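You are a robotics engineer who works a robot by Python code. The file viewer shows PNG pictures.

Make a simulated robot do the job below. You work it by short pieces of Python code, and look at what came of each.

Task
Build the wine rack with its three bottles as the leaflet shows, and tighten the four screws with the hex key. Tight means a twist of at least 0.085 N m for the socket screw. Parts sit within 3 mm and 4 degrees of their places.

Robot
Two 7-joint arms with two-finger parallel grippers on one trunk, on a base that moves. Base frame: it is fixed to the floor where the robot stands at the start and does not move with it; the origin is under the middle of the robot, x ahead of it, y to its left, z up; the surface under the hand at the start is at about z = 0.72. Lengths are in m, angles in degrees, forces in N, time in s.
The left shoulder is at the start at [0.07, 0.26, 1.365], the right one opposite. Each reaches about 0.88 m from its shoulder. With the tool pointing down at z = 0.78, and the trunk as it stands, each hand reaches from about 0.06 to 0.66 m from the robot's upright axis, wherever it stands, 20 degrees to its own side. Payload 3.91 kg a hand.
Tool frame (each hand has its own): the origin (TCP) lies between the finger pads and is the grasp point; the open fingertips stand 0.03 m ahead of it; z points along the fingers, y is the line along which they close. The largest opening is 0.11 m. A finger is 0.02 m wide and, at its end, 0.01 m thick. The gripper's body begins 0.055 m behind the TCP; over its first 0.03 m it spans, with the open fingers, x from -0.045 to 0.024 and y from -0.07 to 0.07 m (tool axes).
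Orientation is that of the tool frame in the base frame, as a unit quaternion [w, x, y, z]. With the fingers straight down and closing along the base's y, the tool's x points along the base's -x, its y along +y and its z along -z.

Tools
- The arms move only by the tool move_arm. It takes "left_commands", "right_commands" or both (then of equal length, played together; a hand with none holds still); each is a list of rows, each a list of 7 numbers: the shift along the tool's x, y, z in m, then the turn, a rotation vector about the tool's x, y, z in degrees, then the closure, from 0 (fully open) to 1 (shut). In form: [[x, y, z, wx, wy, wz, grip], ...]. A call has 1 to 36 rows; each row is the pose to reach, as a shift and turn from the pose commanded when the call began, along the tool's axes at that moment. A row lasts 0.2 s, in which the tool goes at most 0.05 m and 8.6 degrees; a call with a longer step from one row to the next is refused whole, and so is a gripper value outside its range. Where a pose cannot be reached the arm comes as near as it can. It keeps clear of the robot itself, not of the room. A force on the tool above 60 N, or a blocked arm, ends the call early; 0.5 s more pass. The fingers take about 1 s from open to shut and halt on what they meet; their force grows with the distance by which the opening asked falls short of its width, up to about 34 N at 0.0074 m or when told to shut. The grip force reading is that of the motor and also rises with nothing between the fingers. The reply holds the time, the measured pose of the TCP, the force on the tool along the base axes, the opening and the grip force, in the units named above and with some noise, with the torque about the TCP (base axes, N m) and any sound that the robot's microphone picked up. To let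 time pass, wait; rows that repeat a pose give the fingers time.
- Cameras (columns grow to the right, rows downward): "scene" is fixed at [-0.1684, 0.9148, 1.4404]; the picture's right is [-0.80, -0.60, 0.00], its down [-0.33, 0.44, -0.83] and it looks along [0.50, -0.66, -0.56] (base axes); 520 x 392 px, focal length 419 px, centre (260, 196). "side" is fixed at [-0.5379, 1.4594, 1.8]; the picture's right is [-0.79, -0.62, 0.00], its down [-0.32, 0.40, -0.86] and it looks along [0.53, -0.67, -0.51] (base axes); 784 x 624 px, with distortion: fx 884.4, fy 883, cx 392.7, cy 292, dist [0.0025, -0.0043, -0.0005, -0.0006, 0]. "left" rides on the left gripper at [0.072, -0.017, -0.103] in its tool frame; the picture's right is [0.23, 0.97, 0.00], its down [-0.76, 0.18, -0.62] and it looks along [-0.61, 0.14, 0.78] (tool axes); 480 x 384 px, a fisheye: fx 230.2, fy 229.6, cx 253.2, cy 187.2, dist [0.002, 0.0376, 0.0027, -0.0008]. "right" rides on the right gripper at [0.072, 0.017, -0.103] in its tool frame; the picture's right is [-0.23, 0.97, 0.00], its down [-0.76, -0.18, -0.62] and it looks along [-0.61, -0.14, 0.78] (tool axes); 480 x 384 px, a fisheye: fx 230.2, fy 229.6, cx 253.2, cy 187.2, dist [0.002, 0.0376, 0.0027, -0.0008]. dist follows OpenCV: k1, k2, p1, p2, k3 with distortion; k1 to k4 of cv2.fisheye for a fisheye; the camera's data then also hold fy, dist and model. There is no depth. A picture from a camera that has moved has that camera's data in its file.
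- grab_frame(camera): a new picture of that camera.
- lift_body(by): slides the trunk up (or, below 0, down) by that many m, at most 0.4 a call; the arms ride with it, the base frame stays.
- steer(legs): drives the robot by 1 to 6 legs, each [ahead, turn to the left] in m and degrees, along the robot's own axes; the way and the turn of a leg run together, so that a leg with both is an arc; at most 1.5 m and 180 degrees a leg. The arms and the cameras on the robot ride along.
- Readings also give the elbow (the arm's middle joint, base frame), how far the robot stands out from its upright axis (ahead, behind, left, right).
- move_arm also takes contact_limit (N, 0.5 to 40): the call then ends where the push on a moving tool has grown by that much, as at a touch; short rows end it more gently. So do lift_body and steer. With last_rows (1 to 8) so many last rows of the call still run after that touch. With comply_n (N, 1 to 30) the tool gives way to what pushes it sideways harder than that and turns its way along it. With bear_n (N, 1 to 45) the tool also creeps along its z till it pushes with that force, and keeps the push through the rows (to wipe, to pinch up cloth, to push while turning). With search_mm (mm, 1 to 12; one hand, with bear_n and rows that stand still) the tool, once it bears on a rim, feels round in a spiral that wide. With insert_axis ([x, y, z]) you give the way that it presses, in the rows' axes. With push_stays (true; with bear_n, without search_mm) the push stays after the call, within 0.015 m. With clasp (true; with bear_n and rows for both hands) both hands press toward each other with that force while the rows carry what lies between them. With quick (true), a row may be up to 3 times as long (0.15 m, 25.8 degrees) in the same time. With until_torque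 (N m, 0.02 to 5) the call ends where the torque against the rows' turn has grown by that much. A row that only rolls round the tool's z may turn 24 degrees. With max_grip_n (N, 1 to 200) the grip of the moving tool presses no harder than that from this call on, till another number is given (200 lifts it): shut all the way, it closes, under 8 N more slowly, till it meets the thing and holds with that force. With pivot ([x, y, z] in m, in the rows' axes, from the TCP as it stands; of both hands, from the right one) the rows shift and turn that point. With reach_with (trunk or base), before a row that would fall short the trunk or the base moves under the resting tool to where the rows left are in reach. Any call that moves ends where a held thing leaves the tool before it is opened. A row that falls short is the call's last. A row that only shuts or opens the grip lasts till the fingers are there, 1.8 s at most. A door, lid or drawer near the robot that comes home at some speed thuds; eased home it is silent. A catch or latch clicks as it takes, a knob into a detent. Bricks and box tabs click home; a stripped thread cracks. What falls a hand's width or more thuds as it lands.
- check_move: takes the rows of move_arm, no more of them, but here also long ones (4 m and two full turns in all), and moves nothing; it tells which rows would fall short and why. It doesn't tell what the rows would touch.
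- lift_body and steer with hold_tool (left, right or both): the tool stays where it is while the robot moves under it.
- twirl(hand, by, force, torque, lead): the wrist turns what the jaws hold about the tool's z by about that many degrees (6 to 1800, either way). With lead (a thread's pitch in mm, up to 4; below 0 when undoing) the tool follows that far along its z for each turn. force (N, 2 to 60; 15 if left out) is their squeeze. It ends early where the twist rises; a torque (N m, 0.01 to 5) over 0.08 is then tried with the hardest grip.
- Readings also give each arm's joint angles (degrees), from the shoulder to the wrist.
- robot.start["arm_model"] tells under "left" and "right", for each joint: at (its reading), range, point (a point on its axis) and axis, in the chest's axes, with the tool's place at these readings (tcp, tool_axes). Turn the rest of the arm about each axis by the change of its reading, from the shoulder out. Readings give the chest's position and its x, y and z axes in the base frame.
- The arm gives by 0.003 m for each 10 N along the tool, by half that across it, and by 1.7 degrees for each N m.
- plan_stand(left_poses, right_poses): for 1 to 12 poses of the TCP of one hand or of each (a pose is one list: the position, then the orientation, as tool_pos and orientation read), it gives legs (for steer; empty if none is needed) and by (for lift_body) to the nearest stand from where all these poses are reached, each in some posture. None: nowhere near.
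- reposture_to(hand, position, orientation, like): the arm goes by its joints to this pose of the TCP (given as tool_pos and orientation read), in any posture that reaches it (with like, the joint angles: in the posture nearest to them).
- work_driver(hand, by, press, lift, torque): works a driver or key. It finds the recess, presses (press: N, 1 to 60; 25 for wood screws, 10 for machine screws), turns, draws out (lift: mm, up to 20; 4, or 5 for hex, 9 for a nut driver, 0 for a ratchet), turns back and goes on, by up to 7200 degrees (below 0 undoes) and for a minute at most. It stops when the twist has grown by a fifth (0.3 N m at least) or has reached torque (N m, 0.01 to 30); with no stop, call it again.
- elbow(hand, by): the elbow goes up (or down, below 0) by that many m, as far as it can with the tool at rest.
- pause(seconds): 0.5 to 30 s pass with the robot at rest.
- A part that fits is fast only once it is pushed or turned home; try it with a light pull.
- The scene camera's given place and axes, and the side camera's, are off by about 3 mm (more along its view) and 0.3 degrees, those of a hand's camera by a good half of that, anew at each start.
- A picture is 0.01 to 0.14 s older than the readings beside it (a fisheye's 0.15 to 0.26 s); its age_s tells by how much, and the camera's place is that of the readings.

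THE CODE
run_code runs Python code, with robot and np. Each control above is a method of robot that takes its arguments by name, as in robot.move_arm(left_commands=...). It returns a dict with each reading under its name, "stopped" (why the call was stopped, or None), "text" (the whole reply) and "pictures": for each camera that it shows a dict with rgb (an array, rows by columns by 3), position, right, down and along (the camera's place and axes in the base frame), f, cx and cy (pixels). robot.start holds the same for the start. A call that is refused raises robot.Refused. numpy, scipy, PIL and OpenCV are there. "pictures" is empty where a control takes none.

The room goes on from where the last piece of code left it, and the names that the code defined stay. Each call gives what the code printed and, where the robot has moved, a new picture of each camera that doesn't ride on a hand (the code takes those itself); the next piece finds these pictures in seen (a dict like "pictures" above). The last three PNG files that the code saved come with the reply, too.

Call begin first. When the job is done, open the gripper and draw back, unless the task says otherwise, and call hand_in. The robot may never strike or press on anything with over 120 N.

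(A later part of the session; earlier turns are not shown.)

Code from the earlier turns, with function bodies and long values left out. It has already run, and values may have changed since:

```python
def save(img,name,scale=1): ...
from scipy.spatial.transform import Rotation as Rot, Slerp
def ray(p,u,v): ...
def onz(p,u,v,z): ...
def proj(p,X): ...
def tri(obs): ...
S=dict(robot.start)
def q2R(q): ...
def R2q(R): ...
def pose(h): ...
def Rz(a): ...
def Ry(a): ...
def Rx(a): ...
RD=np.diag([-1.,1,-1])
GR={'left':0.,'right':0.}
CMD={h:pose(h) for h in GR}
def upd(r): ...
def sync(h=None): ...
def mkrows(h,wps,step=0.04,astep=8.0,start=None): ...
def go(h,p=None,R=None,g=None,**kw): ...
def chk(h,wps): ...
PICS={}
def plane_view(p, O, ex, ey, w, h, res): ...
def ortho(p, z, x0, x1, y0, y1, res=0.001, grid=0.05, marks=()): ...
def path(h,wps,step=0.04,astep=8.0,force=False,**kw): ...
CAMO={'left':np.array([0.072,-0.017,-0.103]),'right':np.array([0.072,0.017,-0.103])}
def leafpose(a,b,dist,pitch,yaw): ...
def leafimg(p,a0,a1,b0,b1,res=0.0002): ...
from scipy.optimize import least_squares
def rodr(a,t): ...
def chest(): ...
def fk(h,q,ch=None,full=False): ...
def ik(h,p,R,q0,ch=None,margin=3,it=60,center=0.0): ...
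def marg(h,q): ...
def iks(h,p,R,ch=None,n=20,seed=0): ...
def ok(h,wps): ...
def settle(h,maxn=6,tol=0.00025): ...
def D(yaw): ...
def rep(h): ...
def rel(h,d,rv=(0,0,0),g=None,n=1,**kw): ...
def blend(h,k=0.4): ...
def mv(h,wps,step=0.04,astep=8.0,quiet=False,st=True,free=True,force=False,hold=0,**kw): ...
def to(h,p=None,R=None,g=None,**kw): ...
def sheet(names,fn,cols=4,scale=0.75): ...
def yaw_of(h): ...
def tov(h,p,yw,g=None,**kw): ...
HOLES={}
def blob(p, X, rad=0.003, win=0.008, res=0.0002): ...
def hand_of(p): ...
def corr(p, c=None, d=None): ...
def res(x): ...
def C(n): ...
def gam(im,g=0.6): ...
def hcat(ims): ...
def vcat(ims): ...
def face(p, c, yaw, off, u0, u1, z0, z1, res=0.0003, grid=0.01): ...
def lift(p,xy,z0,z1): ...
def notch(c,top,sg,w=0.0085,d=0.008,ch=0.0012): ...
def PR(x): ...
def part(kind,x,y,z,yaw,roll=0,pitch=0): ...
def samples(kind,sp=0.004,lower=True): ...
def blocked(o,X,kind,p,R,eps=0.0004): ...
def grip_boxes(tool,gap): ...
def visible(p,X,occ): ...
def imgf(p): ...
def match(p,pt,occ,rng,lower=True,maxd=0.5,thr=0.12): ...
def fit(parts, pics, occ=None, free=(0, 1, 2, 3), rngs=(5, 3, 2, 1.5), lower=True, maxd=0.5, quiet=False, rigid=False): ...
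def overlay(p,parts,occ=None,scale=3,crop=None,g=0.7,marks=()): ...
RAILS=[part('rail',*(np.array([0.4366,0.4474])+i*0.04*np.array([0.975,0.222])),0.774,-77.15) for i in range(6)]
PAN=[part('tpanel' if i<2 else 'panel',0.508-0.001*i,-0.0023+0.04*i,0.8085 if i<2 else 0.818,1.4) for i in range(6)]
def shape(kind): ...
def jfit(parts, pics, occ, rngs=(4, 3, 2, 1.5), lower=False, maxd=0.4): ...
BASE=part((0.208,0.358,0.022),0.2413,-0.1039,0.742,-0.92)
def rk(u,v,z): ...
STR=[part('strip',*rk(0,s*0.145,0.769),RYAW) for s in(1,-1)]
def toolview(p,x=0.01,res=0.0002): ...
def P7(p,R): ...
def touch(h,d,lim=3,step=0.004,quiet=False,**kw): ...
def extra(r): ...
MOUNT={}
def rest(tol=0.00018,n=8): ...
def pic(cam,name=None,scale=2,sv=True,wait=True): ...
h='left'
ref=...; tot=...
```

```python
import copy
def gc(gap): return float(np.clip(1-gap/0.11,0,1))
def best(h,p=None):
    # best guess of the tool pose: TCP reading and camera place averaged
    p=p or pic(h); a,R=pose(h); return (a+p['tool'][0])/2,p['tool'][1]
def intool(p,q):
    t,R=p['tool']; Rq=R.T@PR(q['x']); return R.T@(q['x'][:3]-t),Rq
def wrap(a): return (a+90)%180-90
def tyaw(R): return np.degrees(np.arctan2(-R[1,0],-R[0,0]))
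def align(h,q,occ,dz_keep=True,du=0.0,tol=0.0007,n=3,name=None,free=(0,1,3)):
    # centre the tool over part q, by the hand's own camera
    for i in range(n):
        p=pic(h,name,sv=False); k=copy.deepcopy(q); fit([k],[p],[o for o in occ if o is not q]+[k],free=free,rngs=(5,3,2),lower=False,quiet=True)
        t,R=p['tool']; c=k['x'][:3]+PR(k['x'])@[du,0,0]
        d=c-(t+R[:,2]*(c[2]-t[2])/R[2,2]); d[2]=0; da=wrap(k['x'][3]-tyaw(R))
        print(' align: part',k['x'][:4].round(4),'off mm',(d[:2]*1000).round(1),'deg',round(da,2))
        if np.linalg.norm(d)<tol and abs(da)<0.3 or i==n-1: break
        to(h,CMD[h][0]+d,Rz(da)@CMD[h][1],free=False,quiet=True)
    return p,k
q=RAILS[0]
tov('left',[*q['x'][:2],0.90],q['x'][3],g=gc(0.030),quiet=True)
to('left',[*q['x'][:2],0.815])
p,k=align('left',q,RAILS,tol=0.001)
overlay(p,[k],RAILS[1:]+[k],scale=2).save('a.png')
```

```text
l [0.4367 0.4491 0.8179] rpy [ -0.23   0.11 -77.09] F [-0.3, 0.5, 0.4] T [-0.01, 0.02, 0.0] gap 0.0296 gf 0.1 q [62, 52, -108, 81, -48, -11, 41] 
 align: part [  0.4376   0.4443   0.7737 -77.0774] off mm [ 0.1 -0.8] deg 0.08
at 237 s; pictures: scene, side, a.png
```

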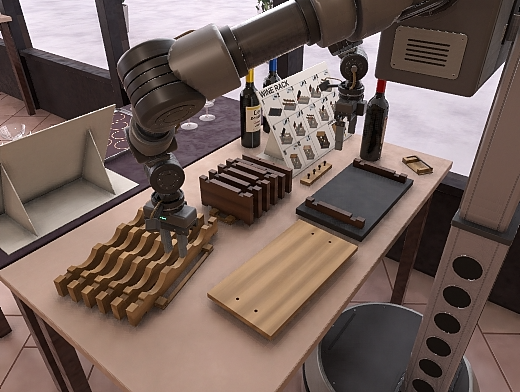

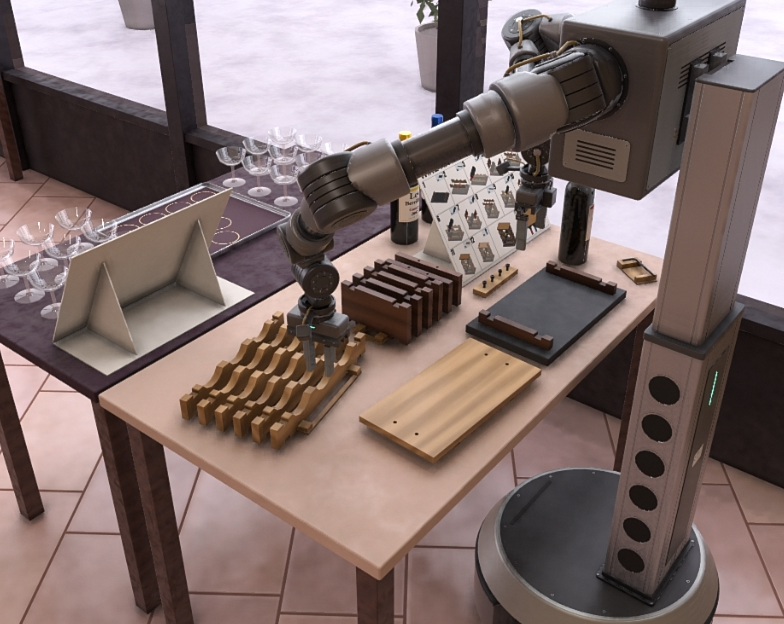

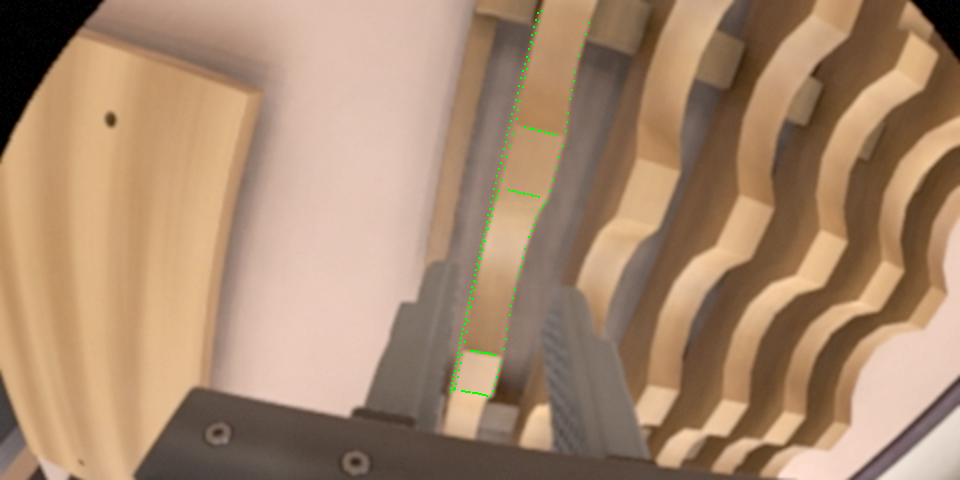

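```python
def dz_to(h,z): return z-pose(h)[0][2]
def down(h,z,lim=5,**kw):
    p,R=CMD[h]; d=np.array([0,0,dz_to(h,z)])
    mv(h,[(p+d,R)],step=max(0.005,abs(d[2])/35),contact_limit=lim,free=False,**kw); return S['stopped']
def grip(h,g,**kw):
    r=upd(robot.move_arm(**{h+'_commands':[[0,0,0,0,0,0,g]]*2},**kw)); GR[h]=g; upd(robot.pause(seconds=0.6)); rep(h); 
    if extra(r): print(extra(r))
st=down('left',0.762)
if not st:
    grip('left',1)
    p,R=CMD['left']; mv('left',[(p+[0,0,0.025],R)],step=0.005,contact_limit=10,free=False)
    to('left',p+[0,0,0.14])
    p=pic('left'); t,R=p['tool']; k=part('rail',*(t+[0,0,0.012]),tyaw(R))
    fit([k],[p],free=(0,1,2,3,5),lower=False); print(intool(p,k))
    overlay(p,[k],scale=2).save('a.png')
```

```text
l [0.4374 0.4481 0.759 ] rpy [ -0.23   0.11 -77.09] F [-0.1, -0.2, 0.0] T [0.02, 0.0, 0.0] gap 0.0296 gf 0.0 q [56, 46, -110, 69, -41, -7, 37] 
l [0.4371 0.4473 0.7609] rpy [ -0.23   0.11 -77.09] F [-0.3, 0.1, 0.8] T [-0.08, -0.04, 0.05] gap 0.0159 gf 34.1 q [56, 46, -110, 69, -41, -8, 37] 
l [0.4373 0.4456 0.7854] rpy [ -0.23   0.11 -77.09] F [-1.1, -0.1, 0.0] T [-0.04, -0.01, 0.0] gap 0.0159 gf 33.8 q [59, 48, -109, 75, -44, -9, 39] 
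l [0.4384 0.4459 0.9006] rpy [ -0.23   0.11 -77.09] F [-0.8, -0.3, -1.3] T [-0.01, 0.01, 0.0] gap 0.0159 gf 33.5 q [71, 58, -106, 94, -59, -12, 47] 
rail [  0.4377   0.4445   0.9146 -76.8807   0.       0.4804] n 48 med 0.08 moved [0.33 0.33 2.61 0.29 0.   0.48]
(array([ 0.0003,  0.0003, -0.0146]), array([[-1.    ,  0.0051, -0.0072],
       [ 0.0052,  1.    , -0.0045],
       [ 0.0072, -0.0045, -1.    ]]))
at 248 s; pictures: scene, side, a.png
```

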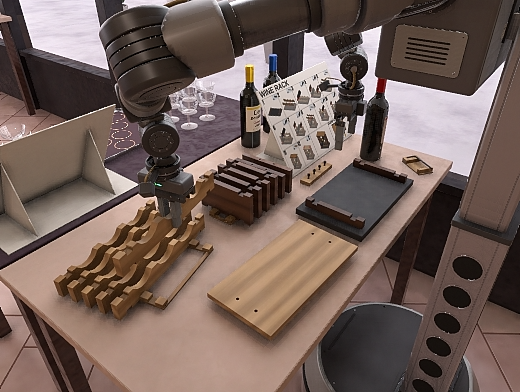

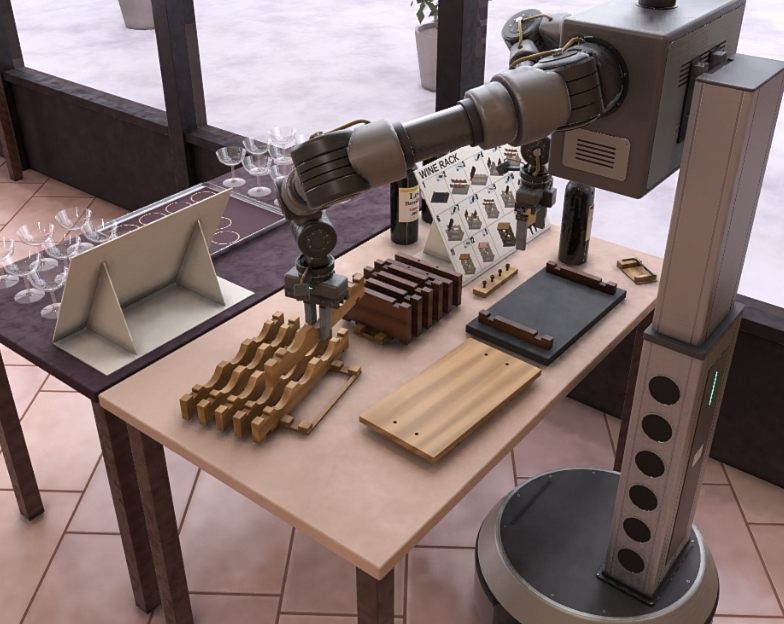

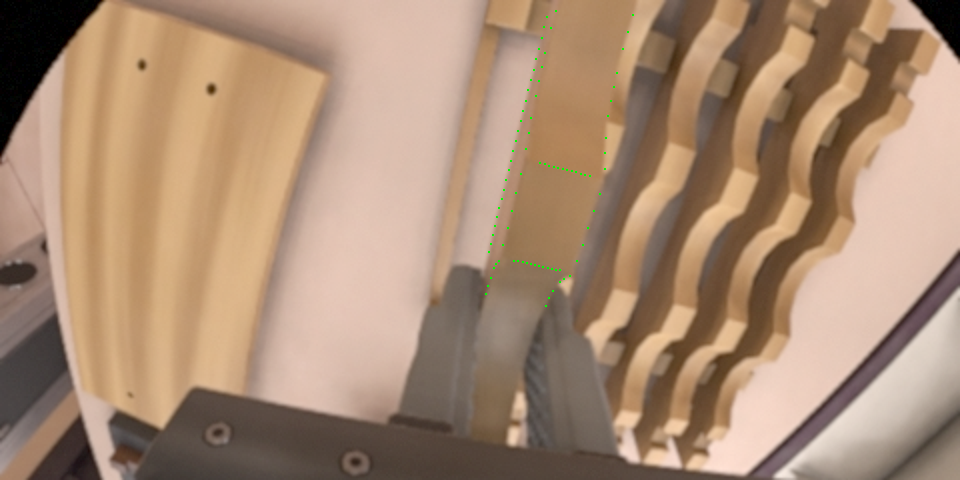

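```python
def drive(legs,**kw):
    r=upd(robot.steer(legs=legs,**kw)); ex=extra(r); rest(); sync(); print('base',S['robot x, y, heading'],'chest',S['chest position'],r['stopped'],ex)
def trunk(z,**kw):
    r=upd(robot.lift_body(by=float(z-S['chest position'][2]),**kw)); ex=extra(r); rest(); sync(); print('chest',S['chest position'],r['stopped'],ex)
tov('right',[0.32,-0.20,0.98],-200,quiet=True)
to('left',[0.44,0.40,0.93],D(-91),quiet=True)
drive([[-0.12,0]]); rep('left'); rep('right')
for u in(.06,-.06):
    print(ok('left',[(rk(u,0.2,0.93),D(-91),1),(rk(u,0,0.93),D(-91),1),(rk(u,0,0.785),D(-91),1)]))
```

```text
base [-0.1153, 0.0, -0.1] chest [-0.118, 0.0001, 1.3714] None []
l [0.3206 0.3992 0.9286] rpy [  0.08   0.08 -91.13] F [-0.2, 1.1, -1.1] T [-0.04, 0.01, 0.0] gap 0.0159 gf 33.7 q [76, 55, -108, 102, -63, -14, 44] 
r [ 0.1999 -0.2009  0.9805] rpy [ -0.02   0.11 159.72] F [-0.2, -0.6, -0.5] T [-0.02, 0.01, 0.0] gap 0.1093 gf 0.0 q [87, 24, -122, 136, -67, -26, 38] 
left hand would fall short: row 14 (row 14: the arm would meet the robot's body; short by 0.034 m and 0.0 degr
left hand would fall short: row 12, 13, 14 (row 12: the arm would meet the other arm; short by 0.048 m and 0.0
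at 256 s; pictures: scene, side
```

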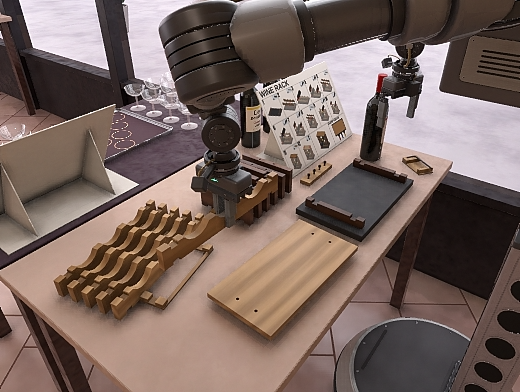

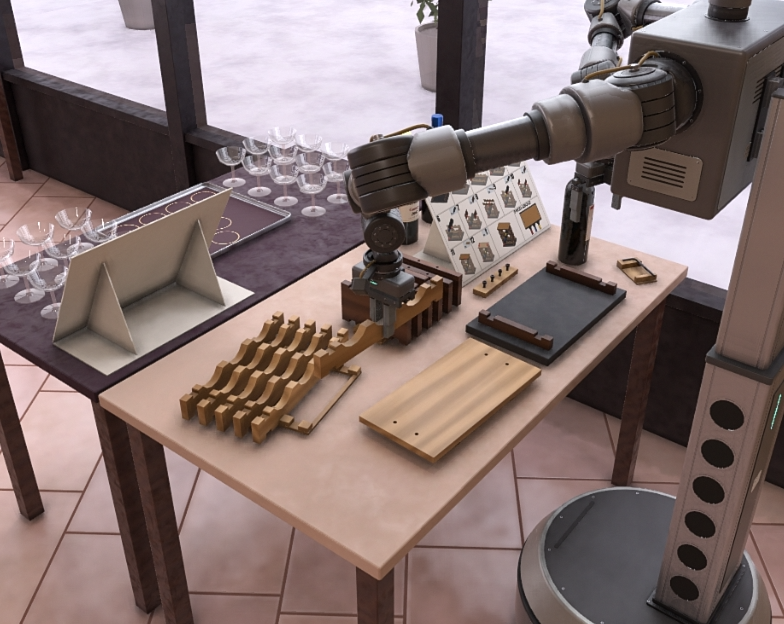

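```python
drive([[0,-22]]); rep('left'); rep('right')
for u in(.06,-.06):
    print(ok('left',[(rk(u,0.2,0.93),D(-91),1),(rk(u,0,0.93),D(-91),1),(rk(u,0,0.785),D(-91),1)]))
def Dt(yaw,tilt): return Rz(yaw)@Ry(-tilt)@RD   # tilt: the fingers lean the way the camera looks
for p,R in [([0.2,-0.27,0.87],Dt(-270,20)),([0.17,-0.29,0.86],Dt(-290,25)),([0.2,-0.28,0.88],Dt(-200,0))]:
    print(ok('right',[(CMD['right'][0],D(-250),0),(p,R,0)]))
```

```text
base [-0.121, -0.0007, -22.3] chest [-0.1176, 0.0007, 1.3693] None []
l [0.4388 0.2031 0.9282] rpy [   0.22    0.13 -113.26] F [-0.3, -1.0, -2.2] T [-0.01, -0.03, 0.02] gap 0.0159 gf 34.4 q [76, 55, -108, 102, -63, -14, 44] 
r [ 0.1007 -0.3052  0.9811] rpy [  0.07   0.15 137.69] F [-0.1, 1.0, 0.2] T [0.01, 0.0, -0.01] gap 0.1093 gf 0.1 q [87, 24, -122, 136, -67, -26, 38] 
every row is in reach
every row is in reach
every row is in reach
every row is in reach
every row is in reach
at 260 s; pictures: scene, side
```

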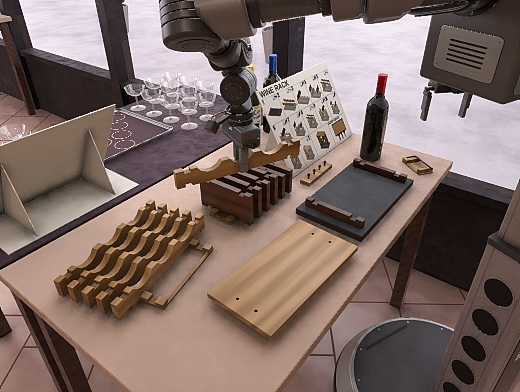

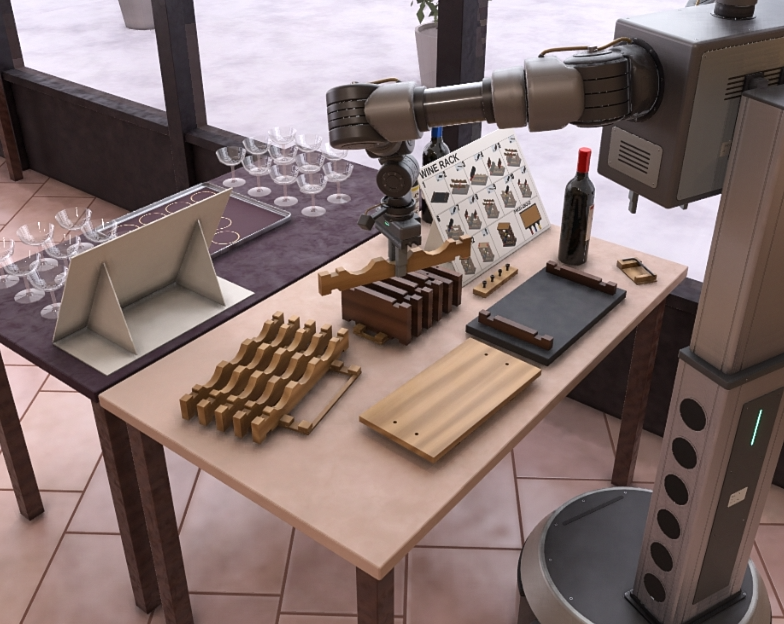

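```python
def yaw_of(h):
    cy=tyaw(CMD[h][1]); j7=S[h+'_joint angles'][6]; est=((j7-140) if h=='left' else -(j7+150))+S['robot x, y, heading'][2]
    return cy+360*round((est-cy)/360)
mv('left',[(rk(.06,0.2,0.93),D(-90.9)),(rk(.06,0,0.88),D(-90.9))],quiet=True)
to('left',rk(.06,0,0.808),D(-90.92))
mv('right',[([0.13,-0.30,0.96],D(-260)),([0.18,-0.29,0.87],Dt(-285,22))])
def held(h,kind,dz):
    t,R=pose(h); return part(kind,*(t-R[:,2]*dz),tyaw(R))
p=pic('right','o1',sv=False)
k=held('left','rail',0.014)
fixed=copy.deepcopy(STR+[BASE])
fit(fixed,[p],fixed+[k],free=(0,1,2,3),rigid=True,lower=False)
fit([k],[p],fixed+[k],free=(0,1,2,3))
overlay(p,fixed+[k],scale=2.5).save('a.png')
```

```text
l [ 0.3003 -0.1051  0.8061] rpy [ -0.16   0.16 -90.89] F [0.7, 0.2, -1.3] T [-0.02, -0.01, 0.0] gap 0.0159 gf 33.8 q [63, 5, -112, 77, -60, -20, 94] 
r [ 0.1795 -0.2902  0.8701] rpy [ -0.1  -22.04  75.21] F [0.0, -0.7, -0.4] T [-0.01, -0.01, -0.02] gap 0.1093 gf 0.1 q [67, 36, -114, 106, -39, -15, 52] 
strip [ 0.2404  0.0404  0.7703 -0.8264  0.      0.    ] n 234 med 0.17 moved [-3.03 -0.64  1.27  0.09  0.    0.  ]
rail [  0.3012  -0.1057   0.8222 -91.1457   0.       0.    ] n 87 med 0.10 moved [ 0.75 -0.36  1.77 -0.25  0.    0.  ]
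at 270 s; pictures: scene, side, a.png
```

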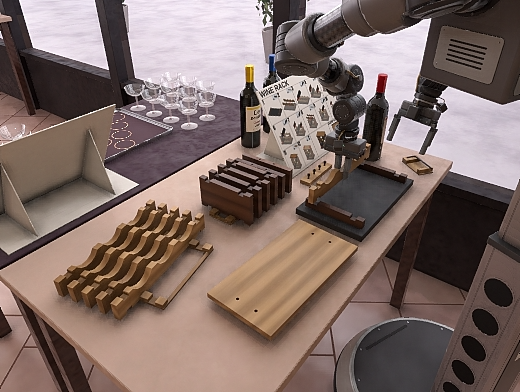

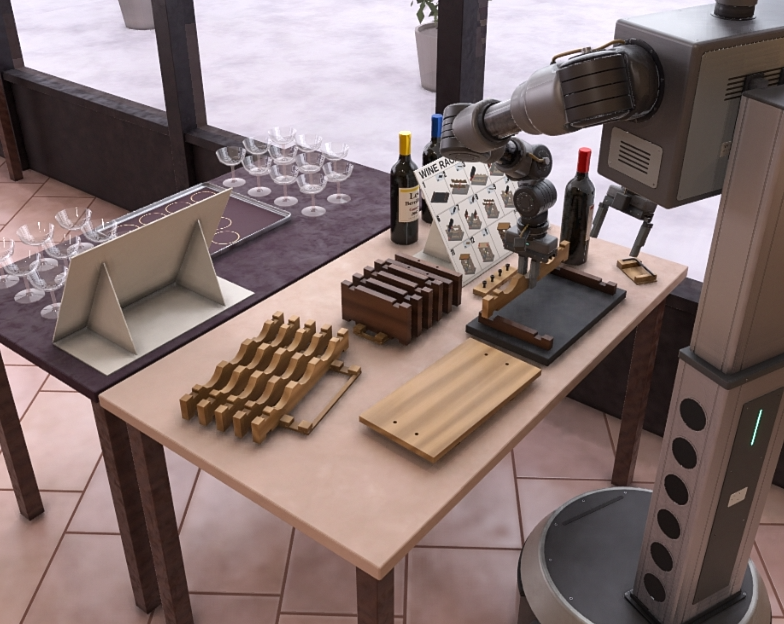

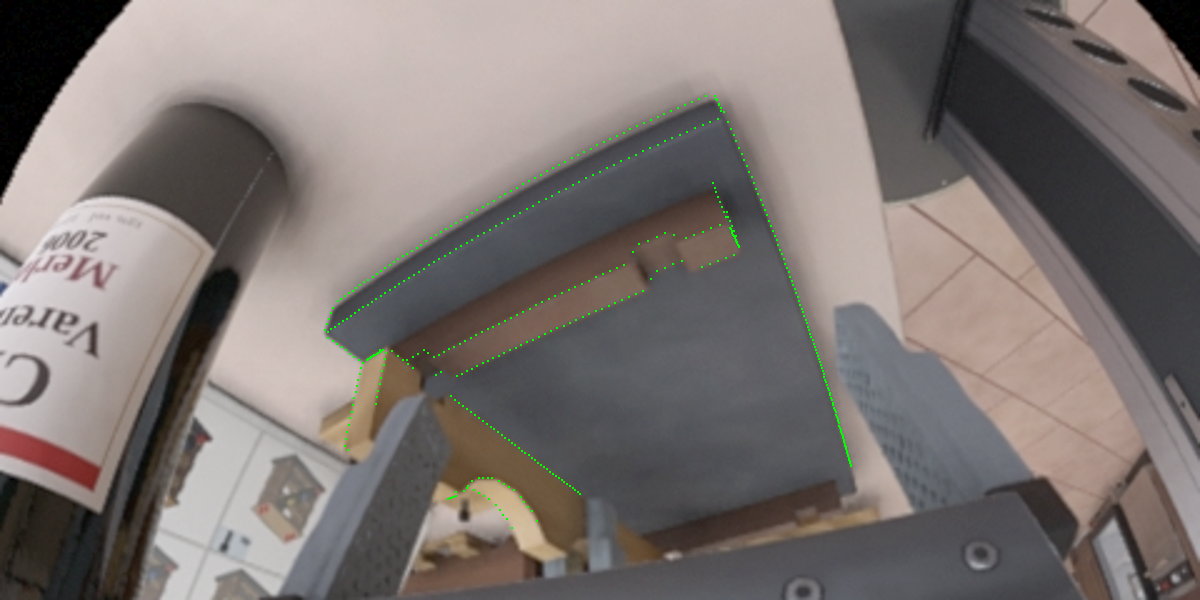

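```python
def relrep(k,fixed,u,v):
    # offset of part k from its seat (u,v) in the rack frame as fitted in this picture
    b=fixed[-1]['x']; d=Rz(-b[3])@(k['x'][:3]-b[:3]); return np.array([d[0]-u,d[1]-v]),d[2]+0.742,wrap(k['x'][3]-b[3]-(90 if k['kind']=='rail' else 0))
to('right',[0.205,-0.28,0.86],Dt(-300,35),g=1)
p=pic('right','o1',sv=False)
k=held('left','rail',0.014)
fixed=copy.deepcopy(STR+[BASE])
fit(fixed,[p],fixed+[k],free=(0,1,2,3),rigid=True,lower=False)
fit([k],[p],fixed+[k],free=(0,1,2,3)); print(relrep(k,fixed,.06,0))
im=overlay(p,fixed+[k],scale=2.5)
p=pic('left'); t,R=p['tool']; k=part('rail',*(t+[0,0,0.014]),tyaw(R)); fixed=copy.deepcopy(STR+[BASE])
fit(fixed,[p],fixed+[k],free=(0,3),rigid=True,lower=False); fit([k],[p],free=(0,1,2,3),lower=False); print(relrep(k,fixed,.06,0))
vcat([im,overlay(p,fixed+[k],scale=2)]).save('a.png')
```

```text
r [ 0.2051 -0.281   0.861 ] rpy [  0.14 -35.01  59.86] F [-0.3, -0.6, 0.0] T [0.01, 0.0, 0.0] gap 0.0 gf 25.9 q [60, 40, -110, 103, -23, -12, 53] 
strip [ 0.2421  0.0404  0.7693 -0.7299  0.      0.    ] n 317 med 0.18 moved [-1.01 -0.71  0.32  0.19  0.    0.  ]
rail [  0.3047  -0.1049   0.8203 -90.9131   0.       0.    ] n 103 med 0.22 moved [ 4.23  0.45 -0.1  -0.02  0.    0.  ]
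(array([0.0044, 0.0005]), np.float64(0.8199722072746837), np.float64(-0.18313396211391364))
strip [0.241  0.0411 0.769  0.315  0.     0.    ] n 56 med 0.47 moved [0.53 0.   0.   1.23 0.   0.  ]
rail [  0.3008  -0.1064   0.8202 -90.8972   0.       0.    ] n 44 med 0.11 moved [ 0.21  0.23  1.03 -0.16  0.    0.  ]
(array([-0.0011, -0.0029]), np.float64(0.8202199946632501), np.float64(-1.212186689736427))
at 274 s; pictures: scene, side, a.png
```

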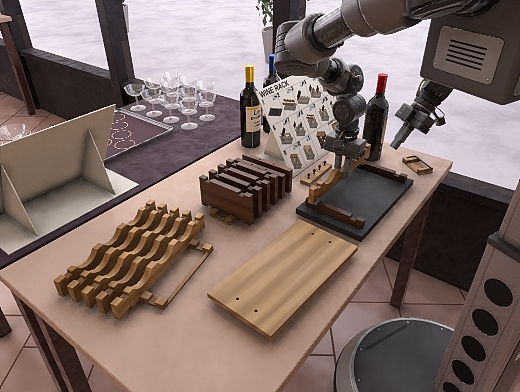

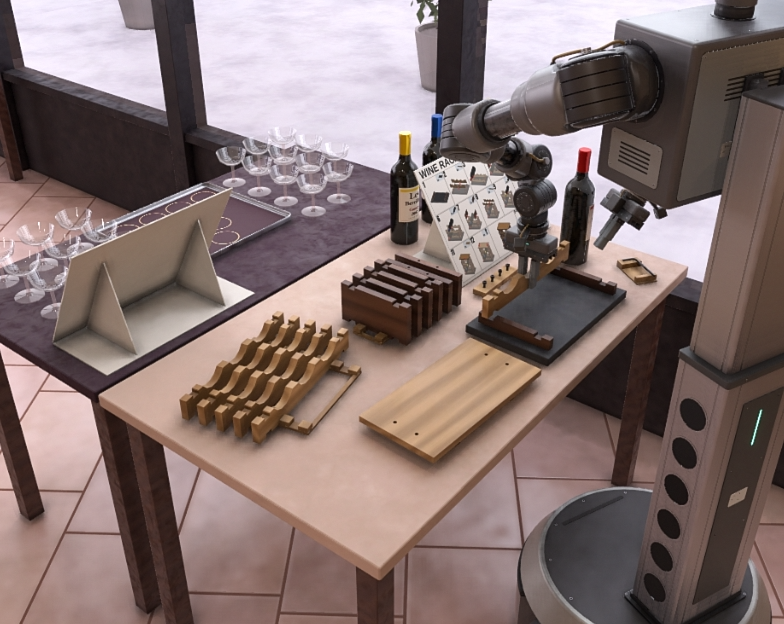

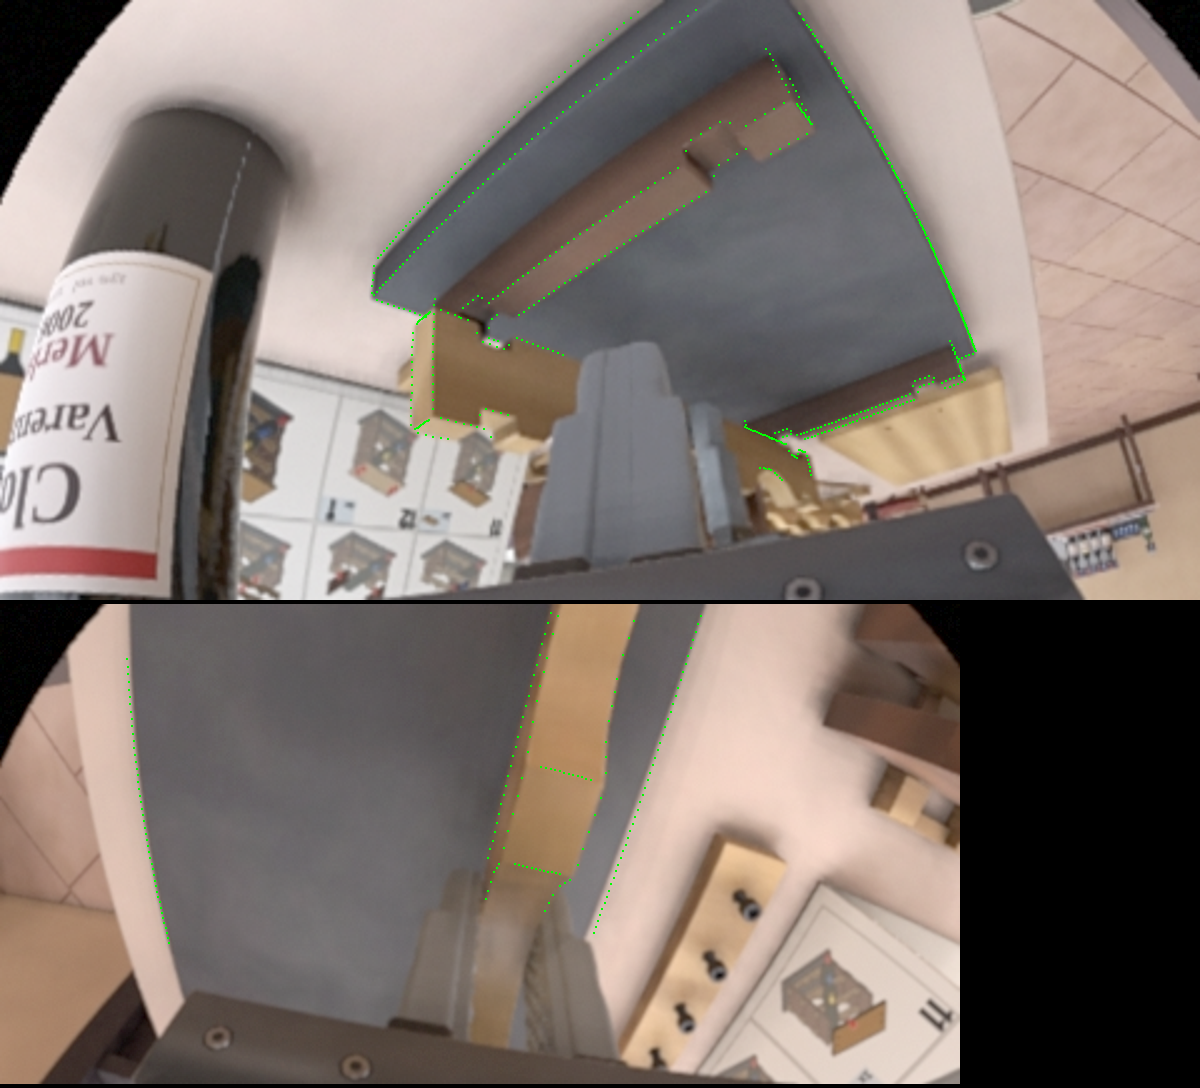

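```python
def campose(p,d):
    q=dict(p); R=Rot.from_rotvec(d[3:]).as_matrix(); q['position']=p['position']+d[:3]
    for k in('right','down','along'): q[k]=R@p[k]
    if 'tool' in p: q['tool']=(q['position']+R@(p['tool'][0]-p['position']),R@p['tool'][1])
    return q
def camfit(p,fixed,occ,st=0.0015,sr=0.25,rngs=(5,3,2,1.5),lower=False,maxd=0.5,quiet=False):
    imgf(p); sc=np.r_[[st]*3,[np.radians(sr)]*3]; z=np.zeros(6)
    for rng in rngs:
        c=campose(p,z*sc); M=[(m[0]@PR(q['x']).T+q['x'][:3],)+m[1:] for q in fixed for m in [match(c,q,occ,rng,lower,maxd)] if m is not None and len(m[0])]
        if not M: print('camfit: no edges'); return p
        X,uv,n,w=[np.concatenate([m[i] for m in M]) for i in range(4)]
        fs=max(0.4,rng/4)
        def f(z):
            r=((proj(campose(p,z*sc),X)-uv)*n).sum(1)*w
            return np.r_[np.sign(r)*fs*np.sqrt(np.log1p((r/fs)**2)),z*0.7]
        so=least_squares(f,z); z=so.x
    if not quiet: print('cam moved mm',(z[:3]*st*1000).round(1),'deg',(z[3:]*sr).round(2),'n',len(X),'med %.2f'%np.median(np.abs(so.fun[:-6])))
    return campose(p,z*sc)
BASE=part((0.208,0.358,0.018),0.2413,-0.1039,0.742,-0.92); FIX=STR+[BASE]
k=held('left','rail',0.014)
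p1=camfit(corr(PICS['o1']),FIX,FIX+[k]); fit([k],[p1],FIX+[k],free=(0,1,2,3,5)); print(relrep(k,FIX,.06,0)); k1=k
k=held('left','rail',0.014)
p2=camfit(pic('left'),FIX,FIX+[k]); fit([k],[p2],FIX+[k],free=(0,1,2,3),lower=False); print(relrep(k,FIX,.06,0)); k2=k
k=held('left','rail',0.014)
s=pic('side'); s=camfit(s,FIX+PAN+RAILS[1:],FIX+PAN+RAILS[1:]+[k],st=0.004,sr=0.3,maxd=3,rngs=(4,2,1.5)); fit([k],[s],FIX+[k],free=(0,1,3),maxd=3,rngs=(2,1.5)); print(relrep(k,FIX,.06,0))
vcat([overlay(p1,FIX+[k1],scale=4,crop=(130,0,410,200)),overlay(s,FIX+[k],scale=6,crop=(450,230,640,370))]).save('a.png')
```

```text
cam moved mm [-0.3  1.  -1.2] deg [ 0.1  -0.17 -0.19] n 311 med 0.16
rail [  0.3045  -0.1043   0.8213 -90.6711   0.       0.6095] n 105 med 0.13 moved [4.09 1.13 0.95 0.22 0.   0.61]
(array([0.0032, 0.0007]), np.float64(0.8213481002021437), np.float64(0.24887740406543912))
cam moved mm [ 0.9 -0.   1.9] deg [-0.2  -0.01 -0.05] n 68 med 0.04
rail [  0.3015  -0.1068   0.8224 -90.9295   0.       0.    ] n 43 med 0.12 moved [ 1.08 -1.41  1.99 -0.04  0.    0.  ]
(array([ 0.0003, -0.0019]), np.float64(0.8223913964389484), np.float64(-0.009478920354126785))
cam moved mm [ 2.7  1.7 -3.4] deg [-0.21 -0.05 -0.09] n 2282 med 0.20
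rail [  0.3039  -0.1079   0.8204 -90.8312   0.       0.    ] n 177 med 0.13 moved [ 3.48 -2.51  0.    0.06  0.    0.  ]
(array([ 0.0027, -0.003 ]), np.float64(0.8203997203308486), np.float64(0.08879387829824736))
at 275 s; pictures: scene, side, a.png
```

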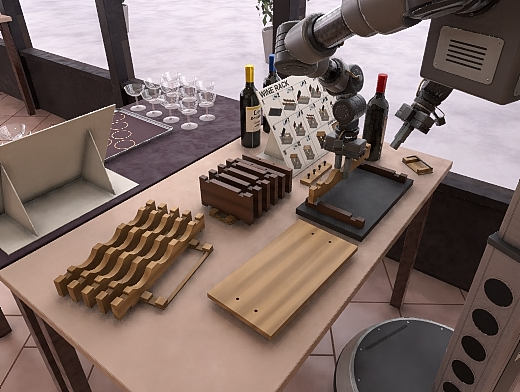

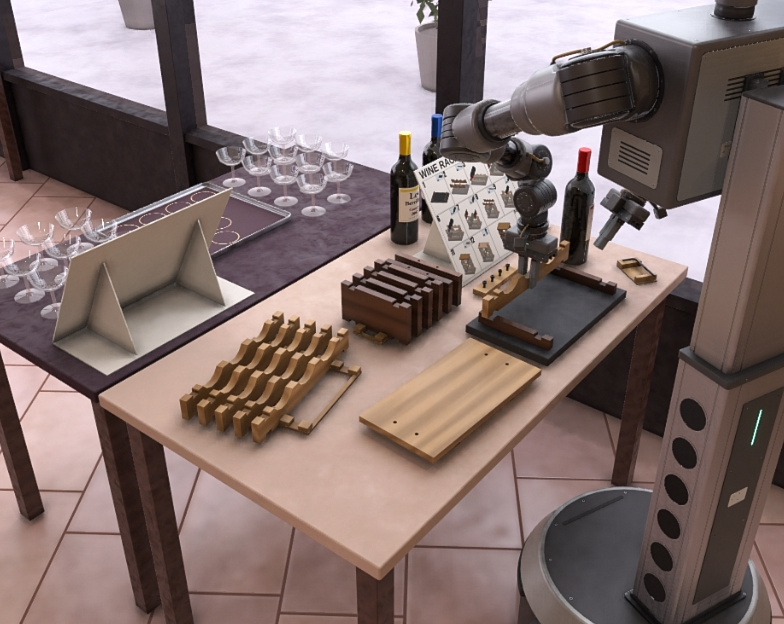

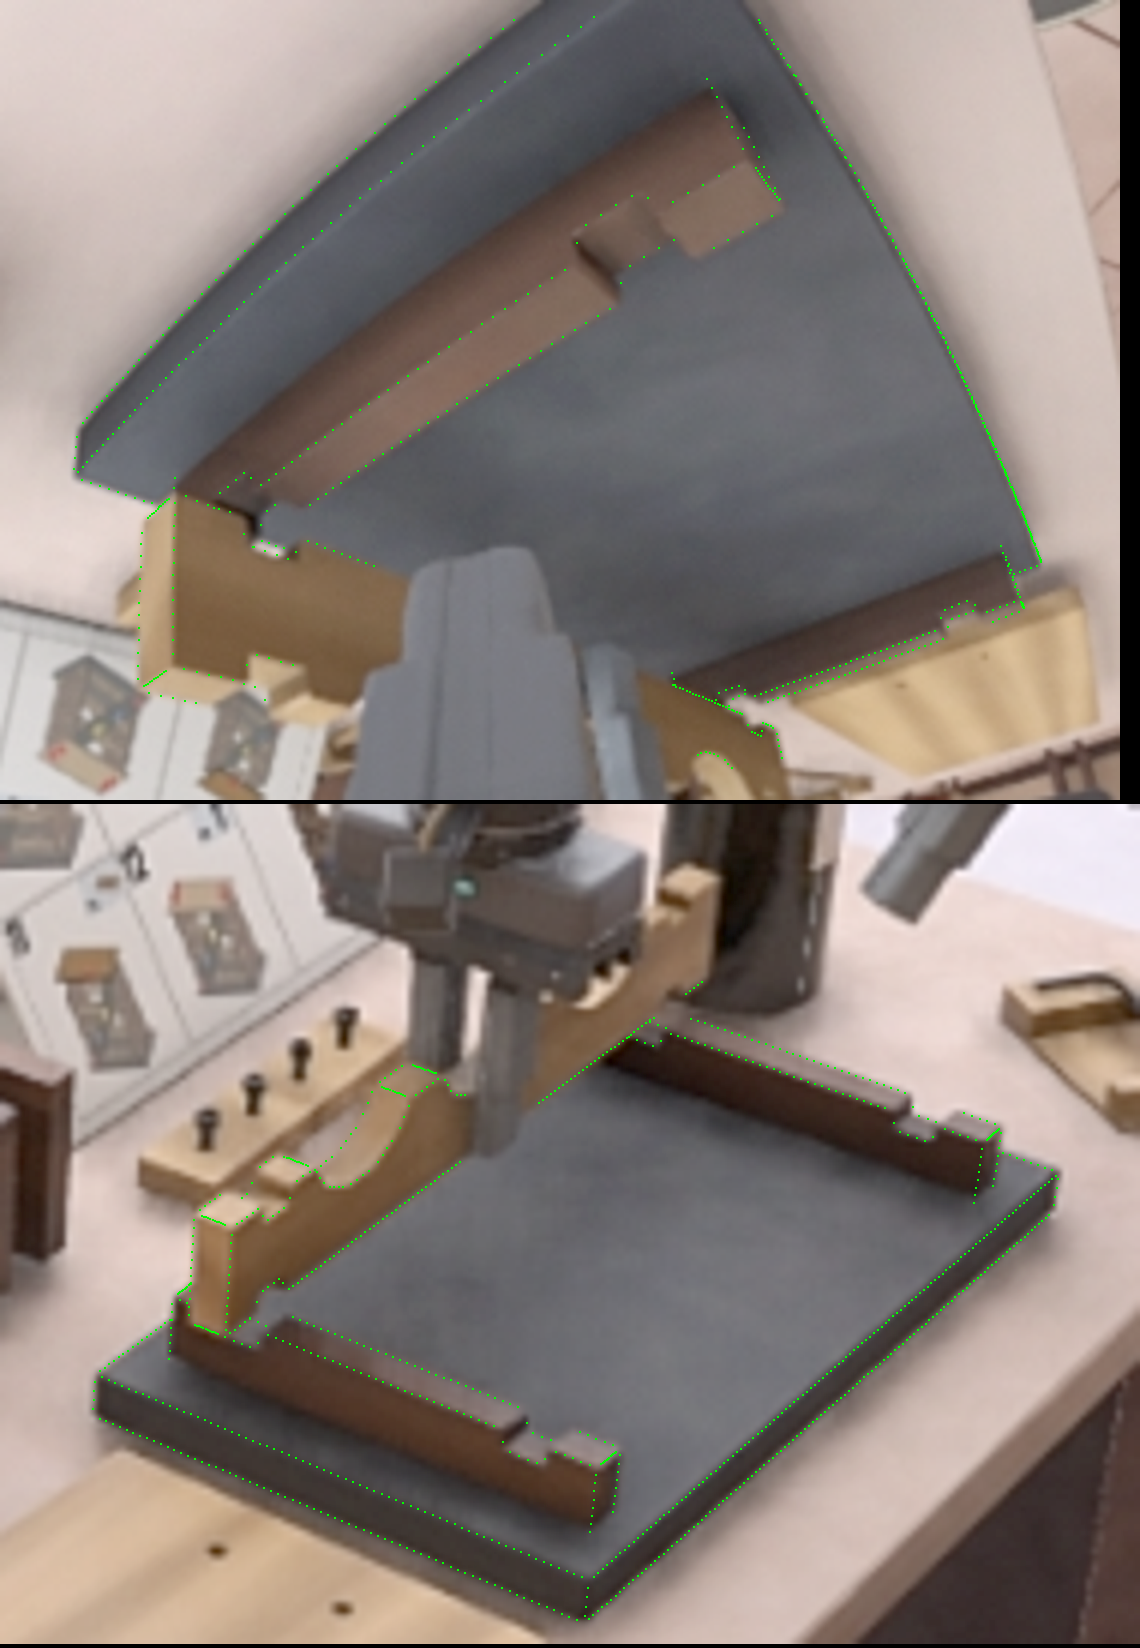

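```python
SIDE=s
k=held('left','rail',0.015)
fit([k],[p1,p2,s],FIX+[k],free=(0,1,2,3,5),maxd=3,rngs=(3,2,1.5,1.5)); print(relrep(k,FIX,.06,0))
k=held('left','rail',0.015)
fit([k],[p1,s],FIX+[k],free=(0,1,2,3,4,5),maxd=3,rngs=(3,2,1.5,1.5)); print(relrep(k,FIX,.06,0))
print(pose('left')[0],p2['tool'][0],fk('left',S['left_joint angles'])[0])
```

```text
rail [  0.3019  -0.1054   0.8225 -90.5204   0.       0.5781] n 330 med 0.24 moved [1.42 0.01 1.11 0.37 0.   0.58]
(array([ 0.0006, -0.0005]), np.float64(0.8225077022615075), np.float64(0.39958223624171296))
rail [  0.3025  -0.1051   0.8217 -90.6152   0.9029   0.405 ] n 282 med 0.17 moved [2.07 0.28 0.34 0.28 0.9  0.4 ]
(array([ 0.0012, -0.0002]), np.float64(0.8217391254341735), np.float64(0.30482447987577643))
[ 0.3004 -0.1053  0.8064] [ 0.3013 -0.1071  0.8074] [ 0.3002 -0.1046  0.8069]
at 275 s; pictures: none, as the robot has not moved
```

```python
to('left',CMD['left'][0]+[-0.0008,0.0004,0],Rz(-0.15)@CMD['left'][1],free=False)
r=touch('left',[0,0,-0.027],lim=4,step=0.002)
p1=camfit(pic('right'),FIX,FIX+[k]); s=pic('side'); s.update({kk:SIDE[kk] for kk in('position','right','down','along')})
k=held('left','rail',0.015); fit([k],[p1,s],FIX+[k],free=(0,1,2,3,5),maxd=3,rngs=(3,2,1.5,1.5)); print(relrep(k,FIX,.06,0))
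overlay(p1,[],scale=4,crop=(130,0,410,200)).save('a.png')
```

```text
l [ 0.2999 -0.1061  0.8063] rpy [ -0.41   0.08 -90.97] F [-0.8, -0.5, -2.0] T [0.03, 0.0, -0.01] gap 0.0159 gf 34.1 q [63, 5, -112, 77, -60, -20, 93] 
  ! stopped in row 6 (left hand): the force on the tool changed by as much as was asked; the commanded pose now lies on the row's line, as far along as the tool got []
touch [ 0.3    -0.1065  0.7963] [0.4, -0.7, -1.4] -> l [ 0.2999 -0.1069  0.7966] rpy [ -0.33   0.16 -90.97] F [1.9, 0.2, -2.4] T [0.05, -0.06, 0.06] gap 0.0159 gf 33.7 q [62, 4, -113, 75, -59, -20, 92] 
cam moved mm [-0.5  1.1 -1.3] deg [ 0.11 -0.2  -0.19] n 317 med 0.15
rail [  0.3017  -0.1067   0.8118 -90.8227   0.       0.0526] n 292 med 0.22 moved [1.75 0.22 0.21 0.15 0.   0.05]
(array([ 0.0005, -0.0019]), np.float64(0.8118090204207193), np.float64(0.09733210020277738))
at 280 s; pictures: scene, side, a.png
```

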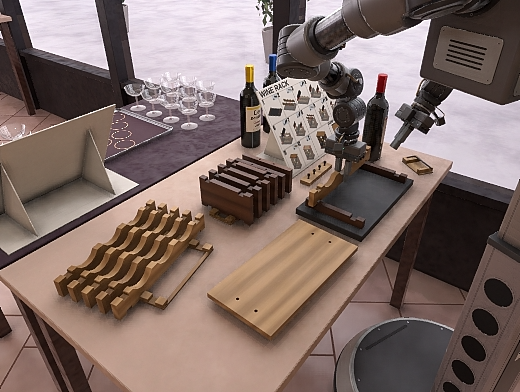

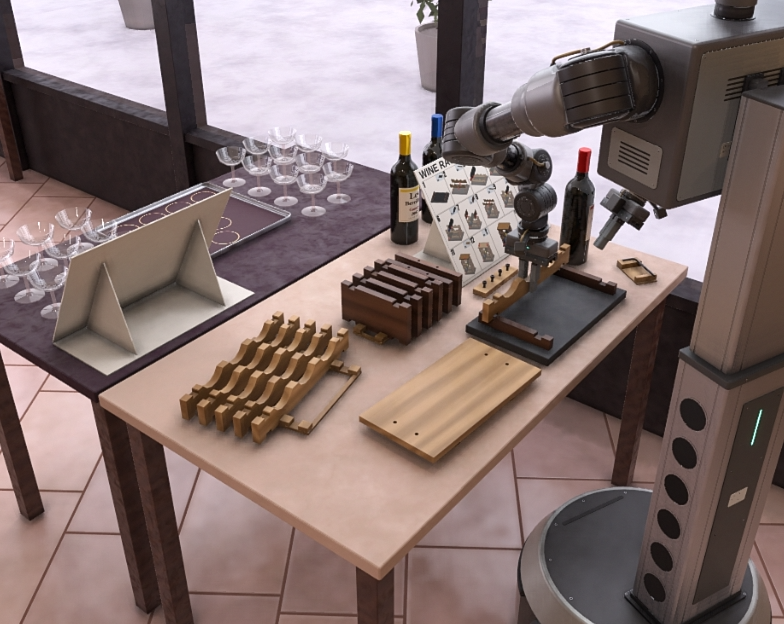

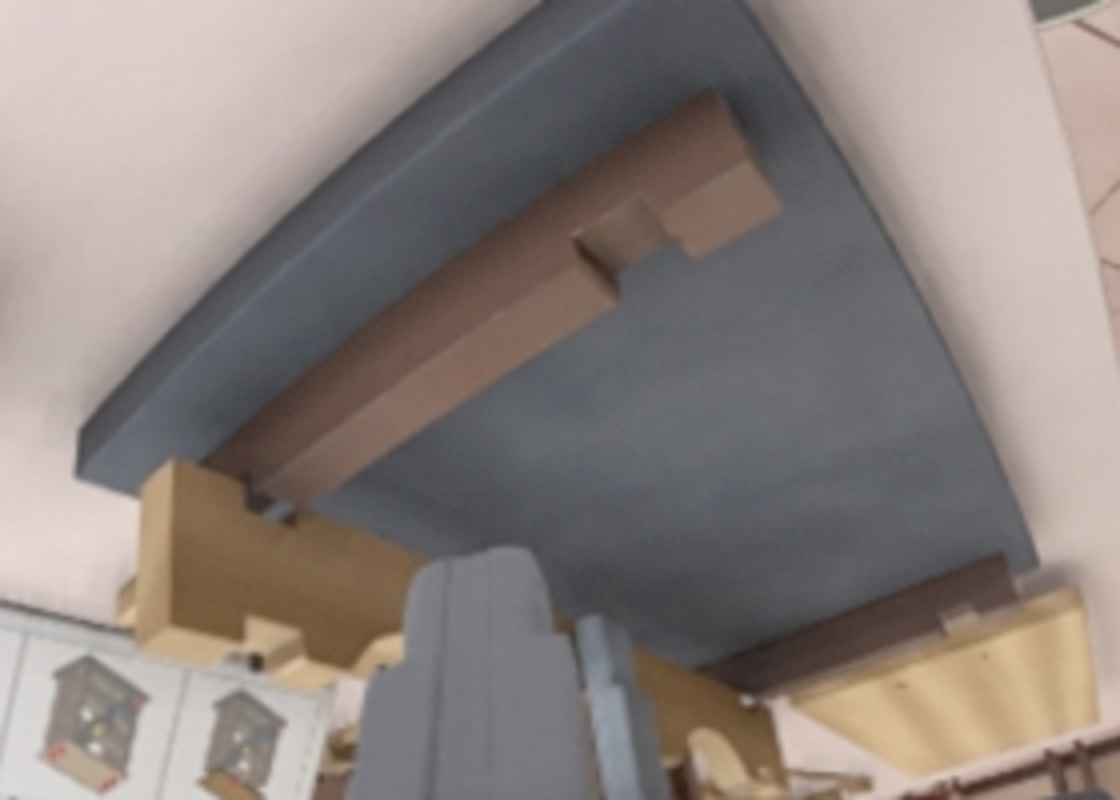

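```python
to('left',CMD['left'][0]+[0.0002,0.0017,0.0003],free=False)
r=touch('left',[0,0,-0.016],lim=8,step=0.002,comply_n=2)
def sidepic():
    s=pic('side'); s.update({kk:SIDE[kk] for kk in('position','right','down','along')}); return s
p1=camfit(pic('right'),FIX,FIX+[k]); s=sidepic()
k=held('left','rail',0.015); fit([k],[p1,s],FIX+[k],free=(0,1,2,3,5),maxd=3,rngs=(3,2,1.5,1.5)); print(relrep(k,FIX,.06,0))
overlay(p1,[],scale=3,crop=(130,60,410,200)).save('a.png')
```

```text
l [ 0.2998 -0.1057  0.7977] rpy [ -0.41   0.24 -90.97] F [0.8, -0.2, -1.4] T [0.0, 0.03, 0.01] gap 0.0159 gf 33.8 q [62, 5, -113, 75, -59, -20, 92] 
  ! stopped in row 8 (left hand): the force on the tool changed by as much as was asked; the commanded pose now lies on the row's line, as far along as the tool got []
touch [ 0.3003 -0.1055  0.7837] [-0.5, 0.4, 0.7] -> l [ 0.3004 -0.1055  0.7837] rpy [ -0.41   0.24 -90.97] F [-0.3, 0.7, 0.6] T [-0.37, 0.01, -0.02] gap 0.0159 gf 34.3 q [61, 4, -113, 73, -58, -20, 90] 
cam moved mm [-0.3  1.1 -1.2] deg [ 0.11 -0.18 -0.19] n 302 med 0.15
rail [  0.3022  -0.1054   0.7987 -90.9648   0.       0.1223] n 282 med 0.21 moved [ 1.68  0.11 -0.03  0.01  0.    0.12]
(array([ 0.0009, -0.0005]), np.float64(0.7986701682263813), np.float64(-0.04481949054144252))
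at 286 s; pictures: scene, side, a.png
```

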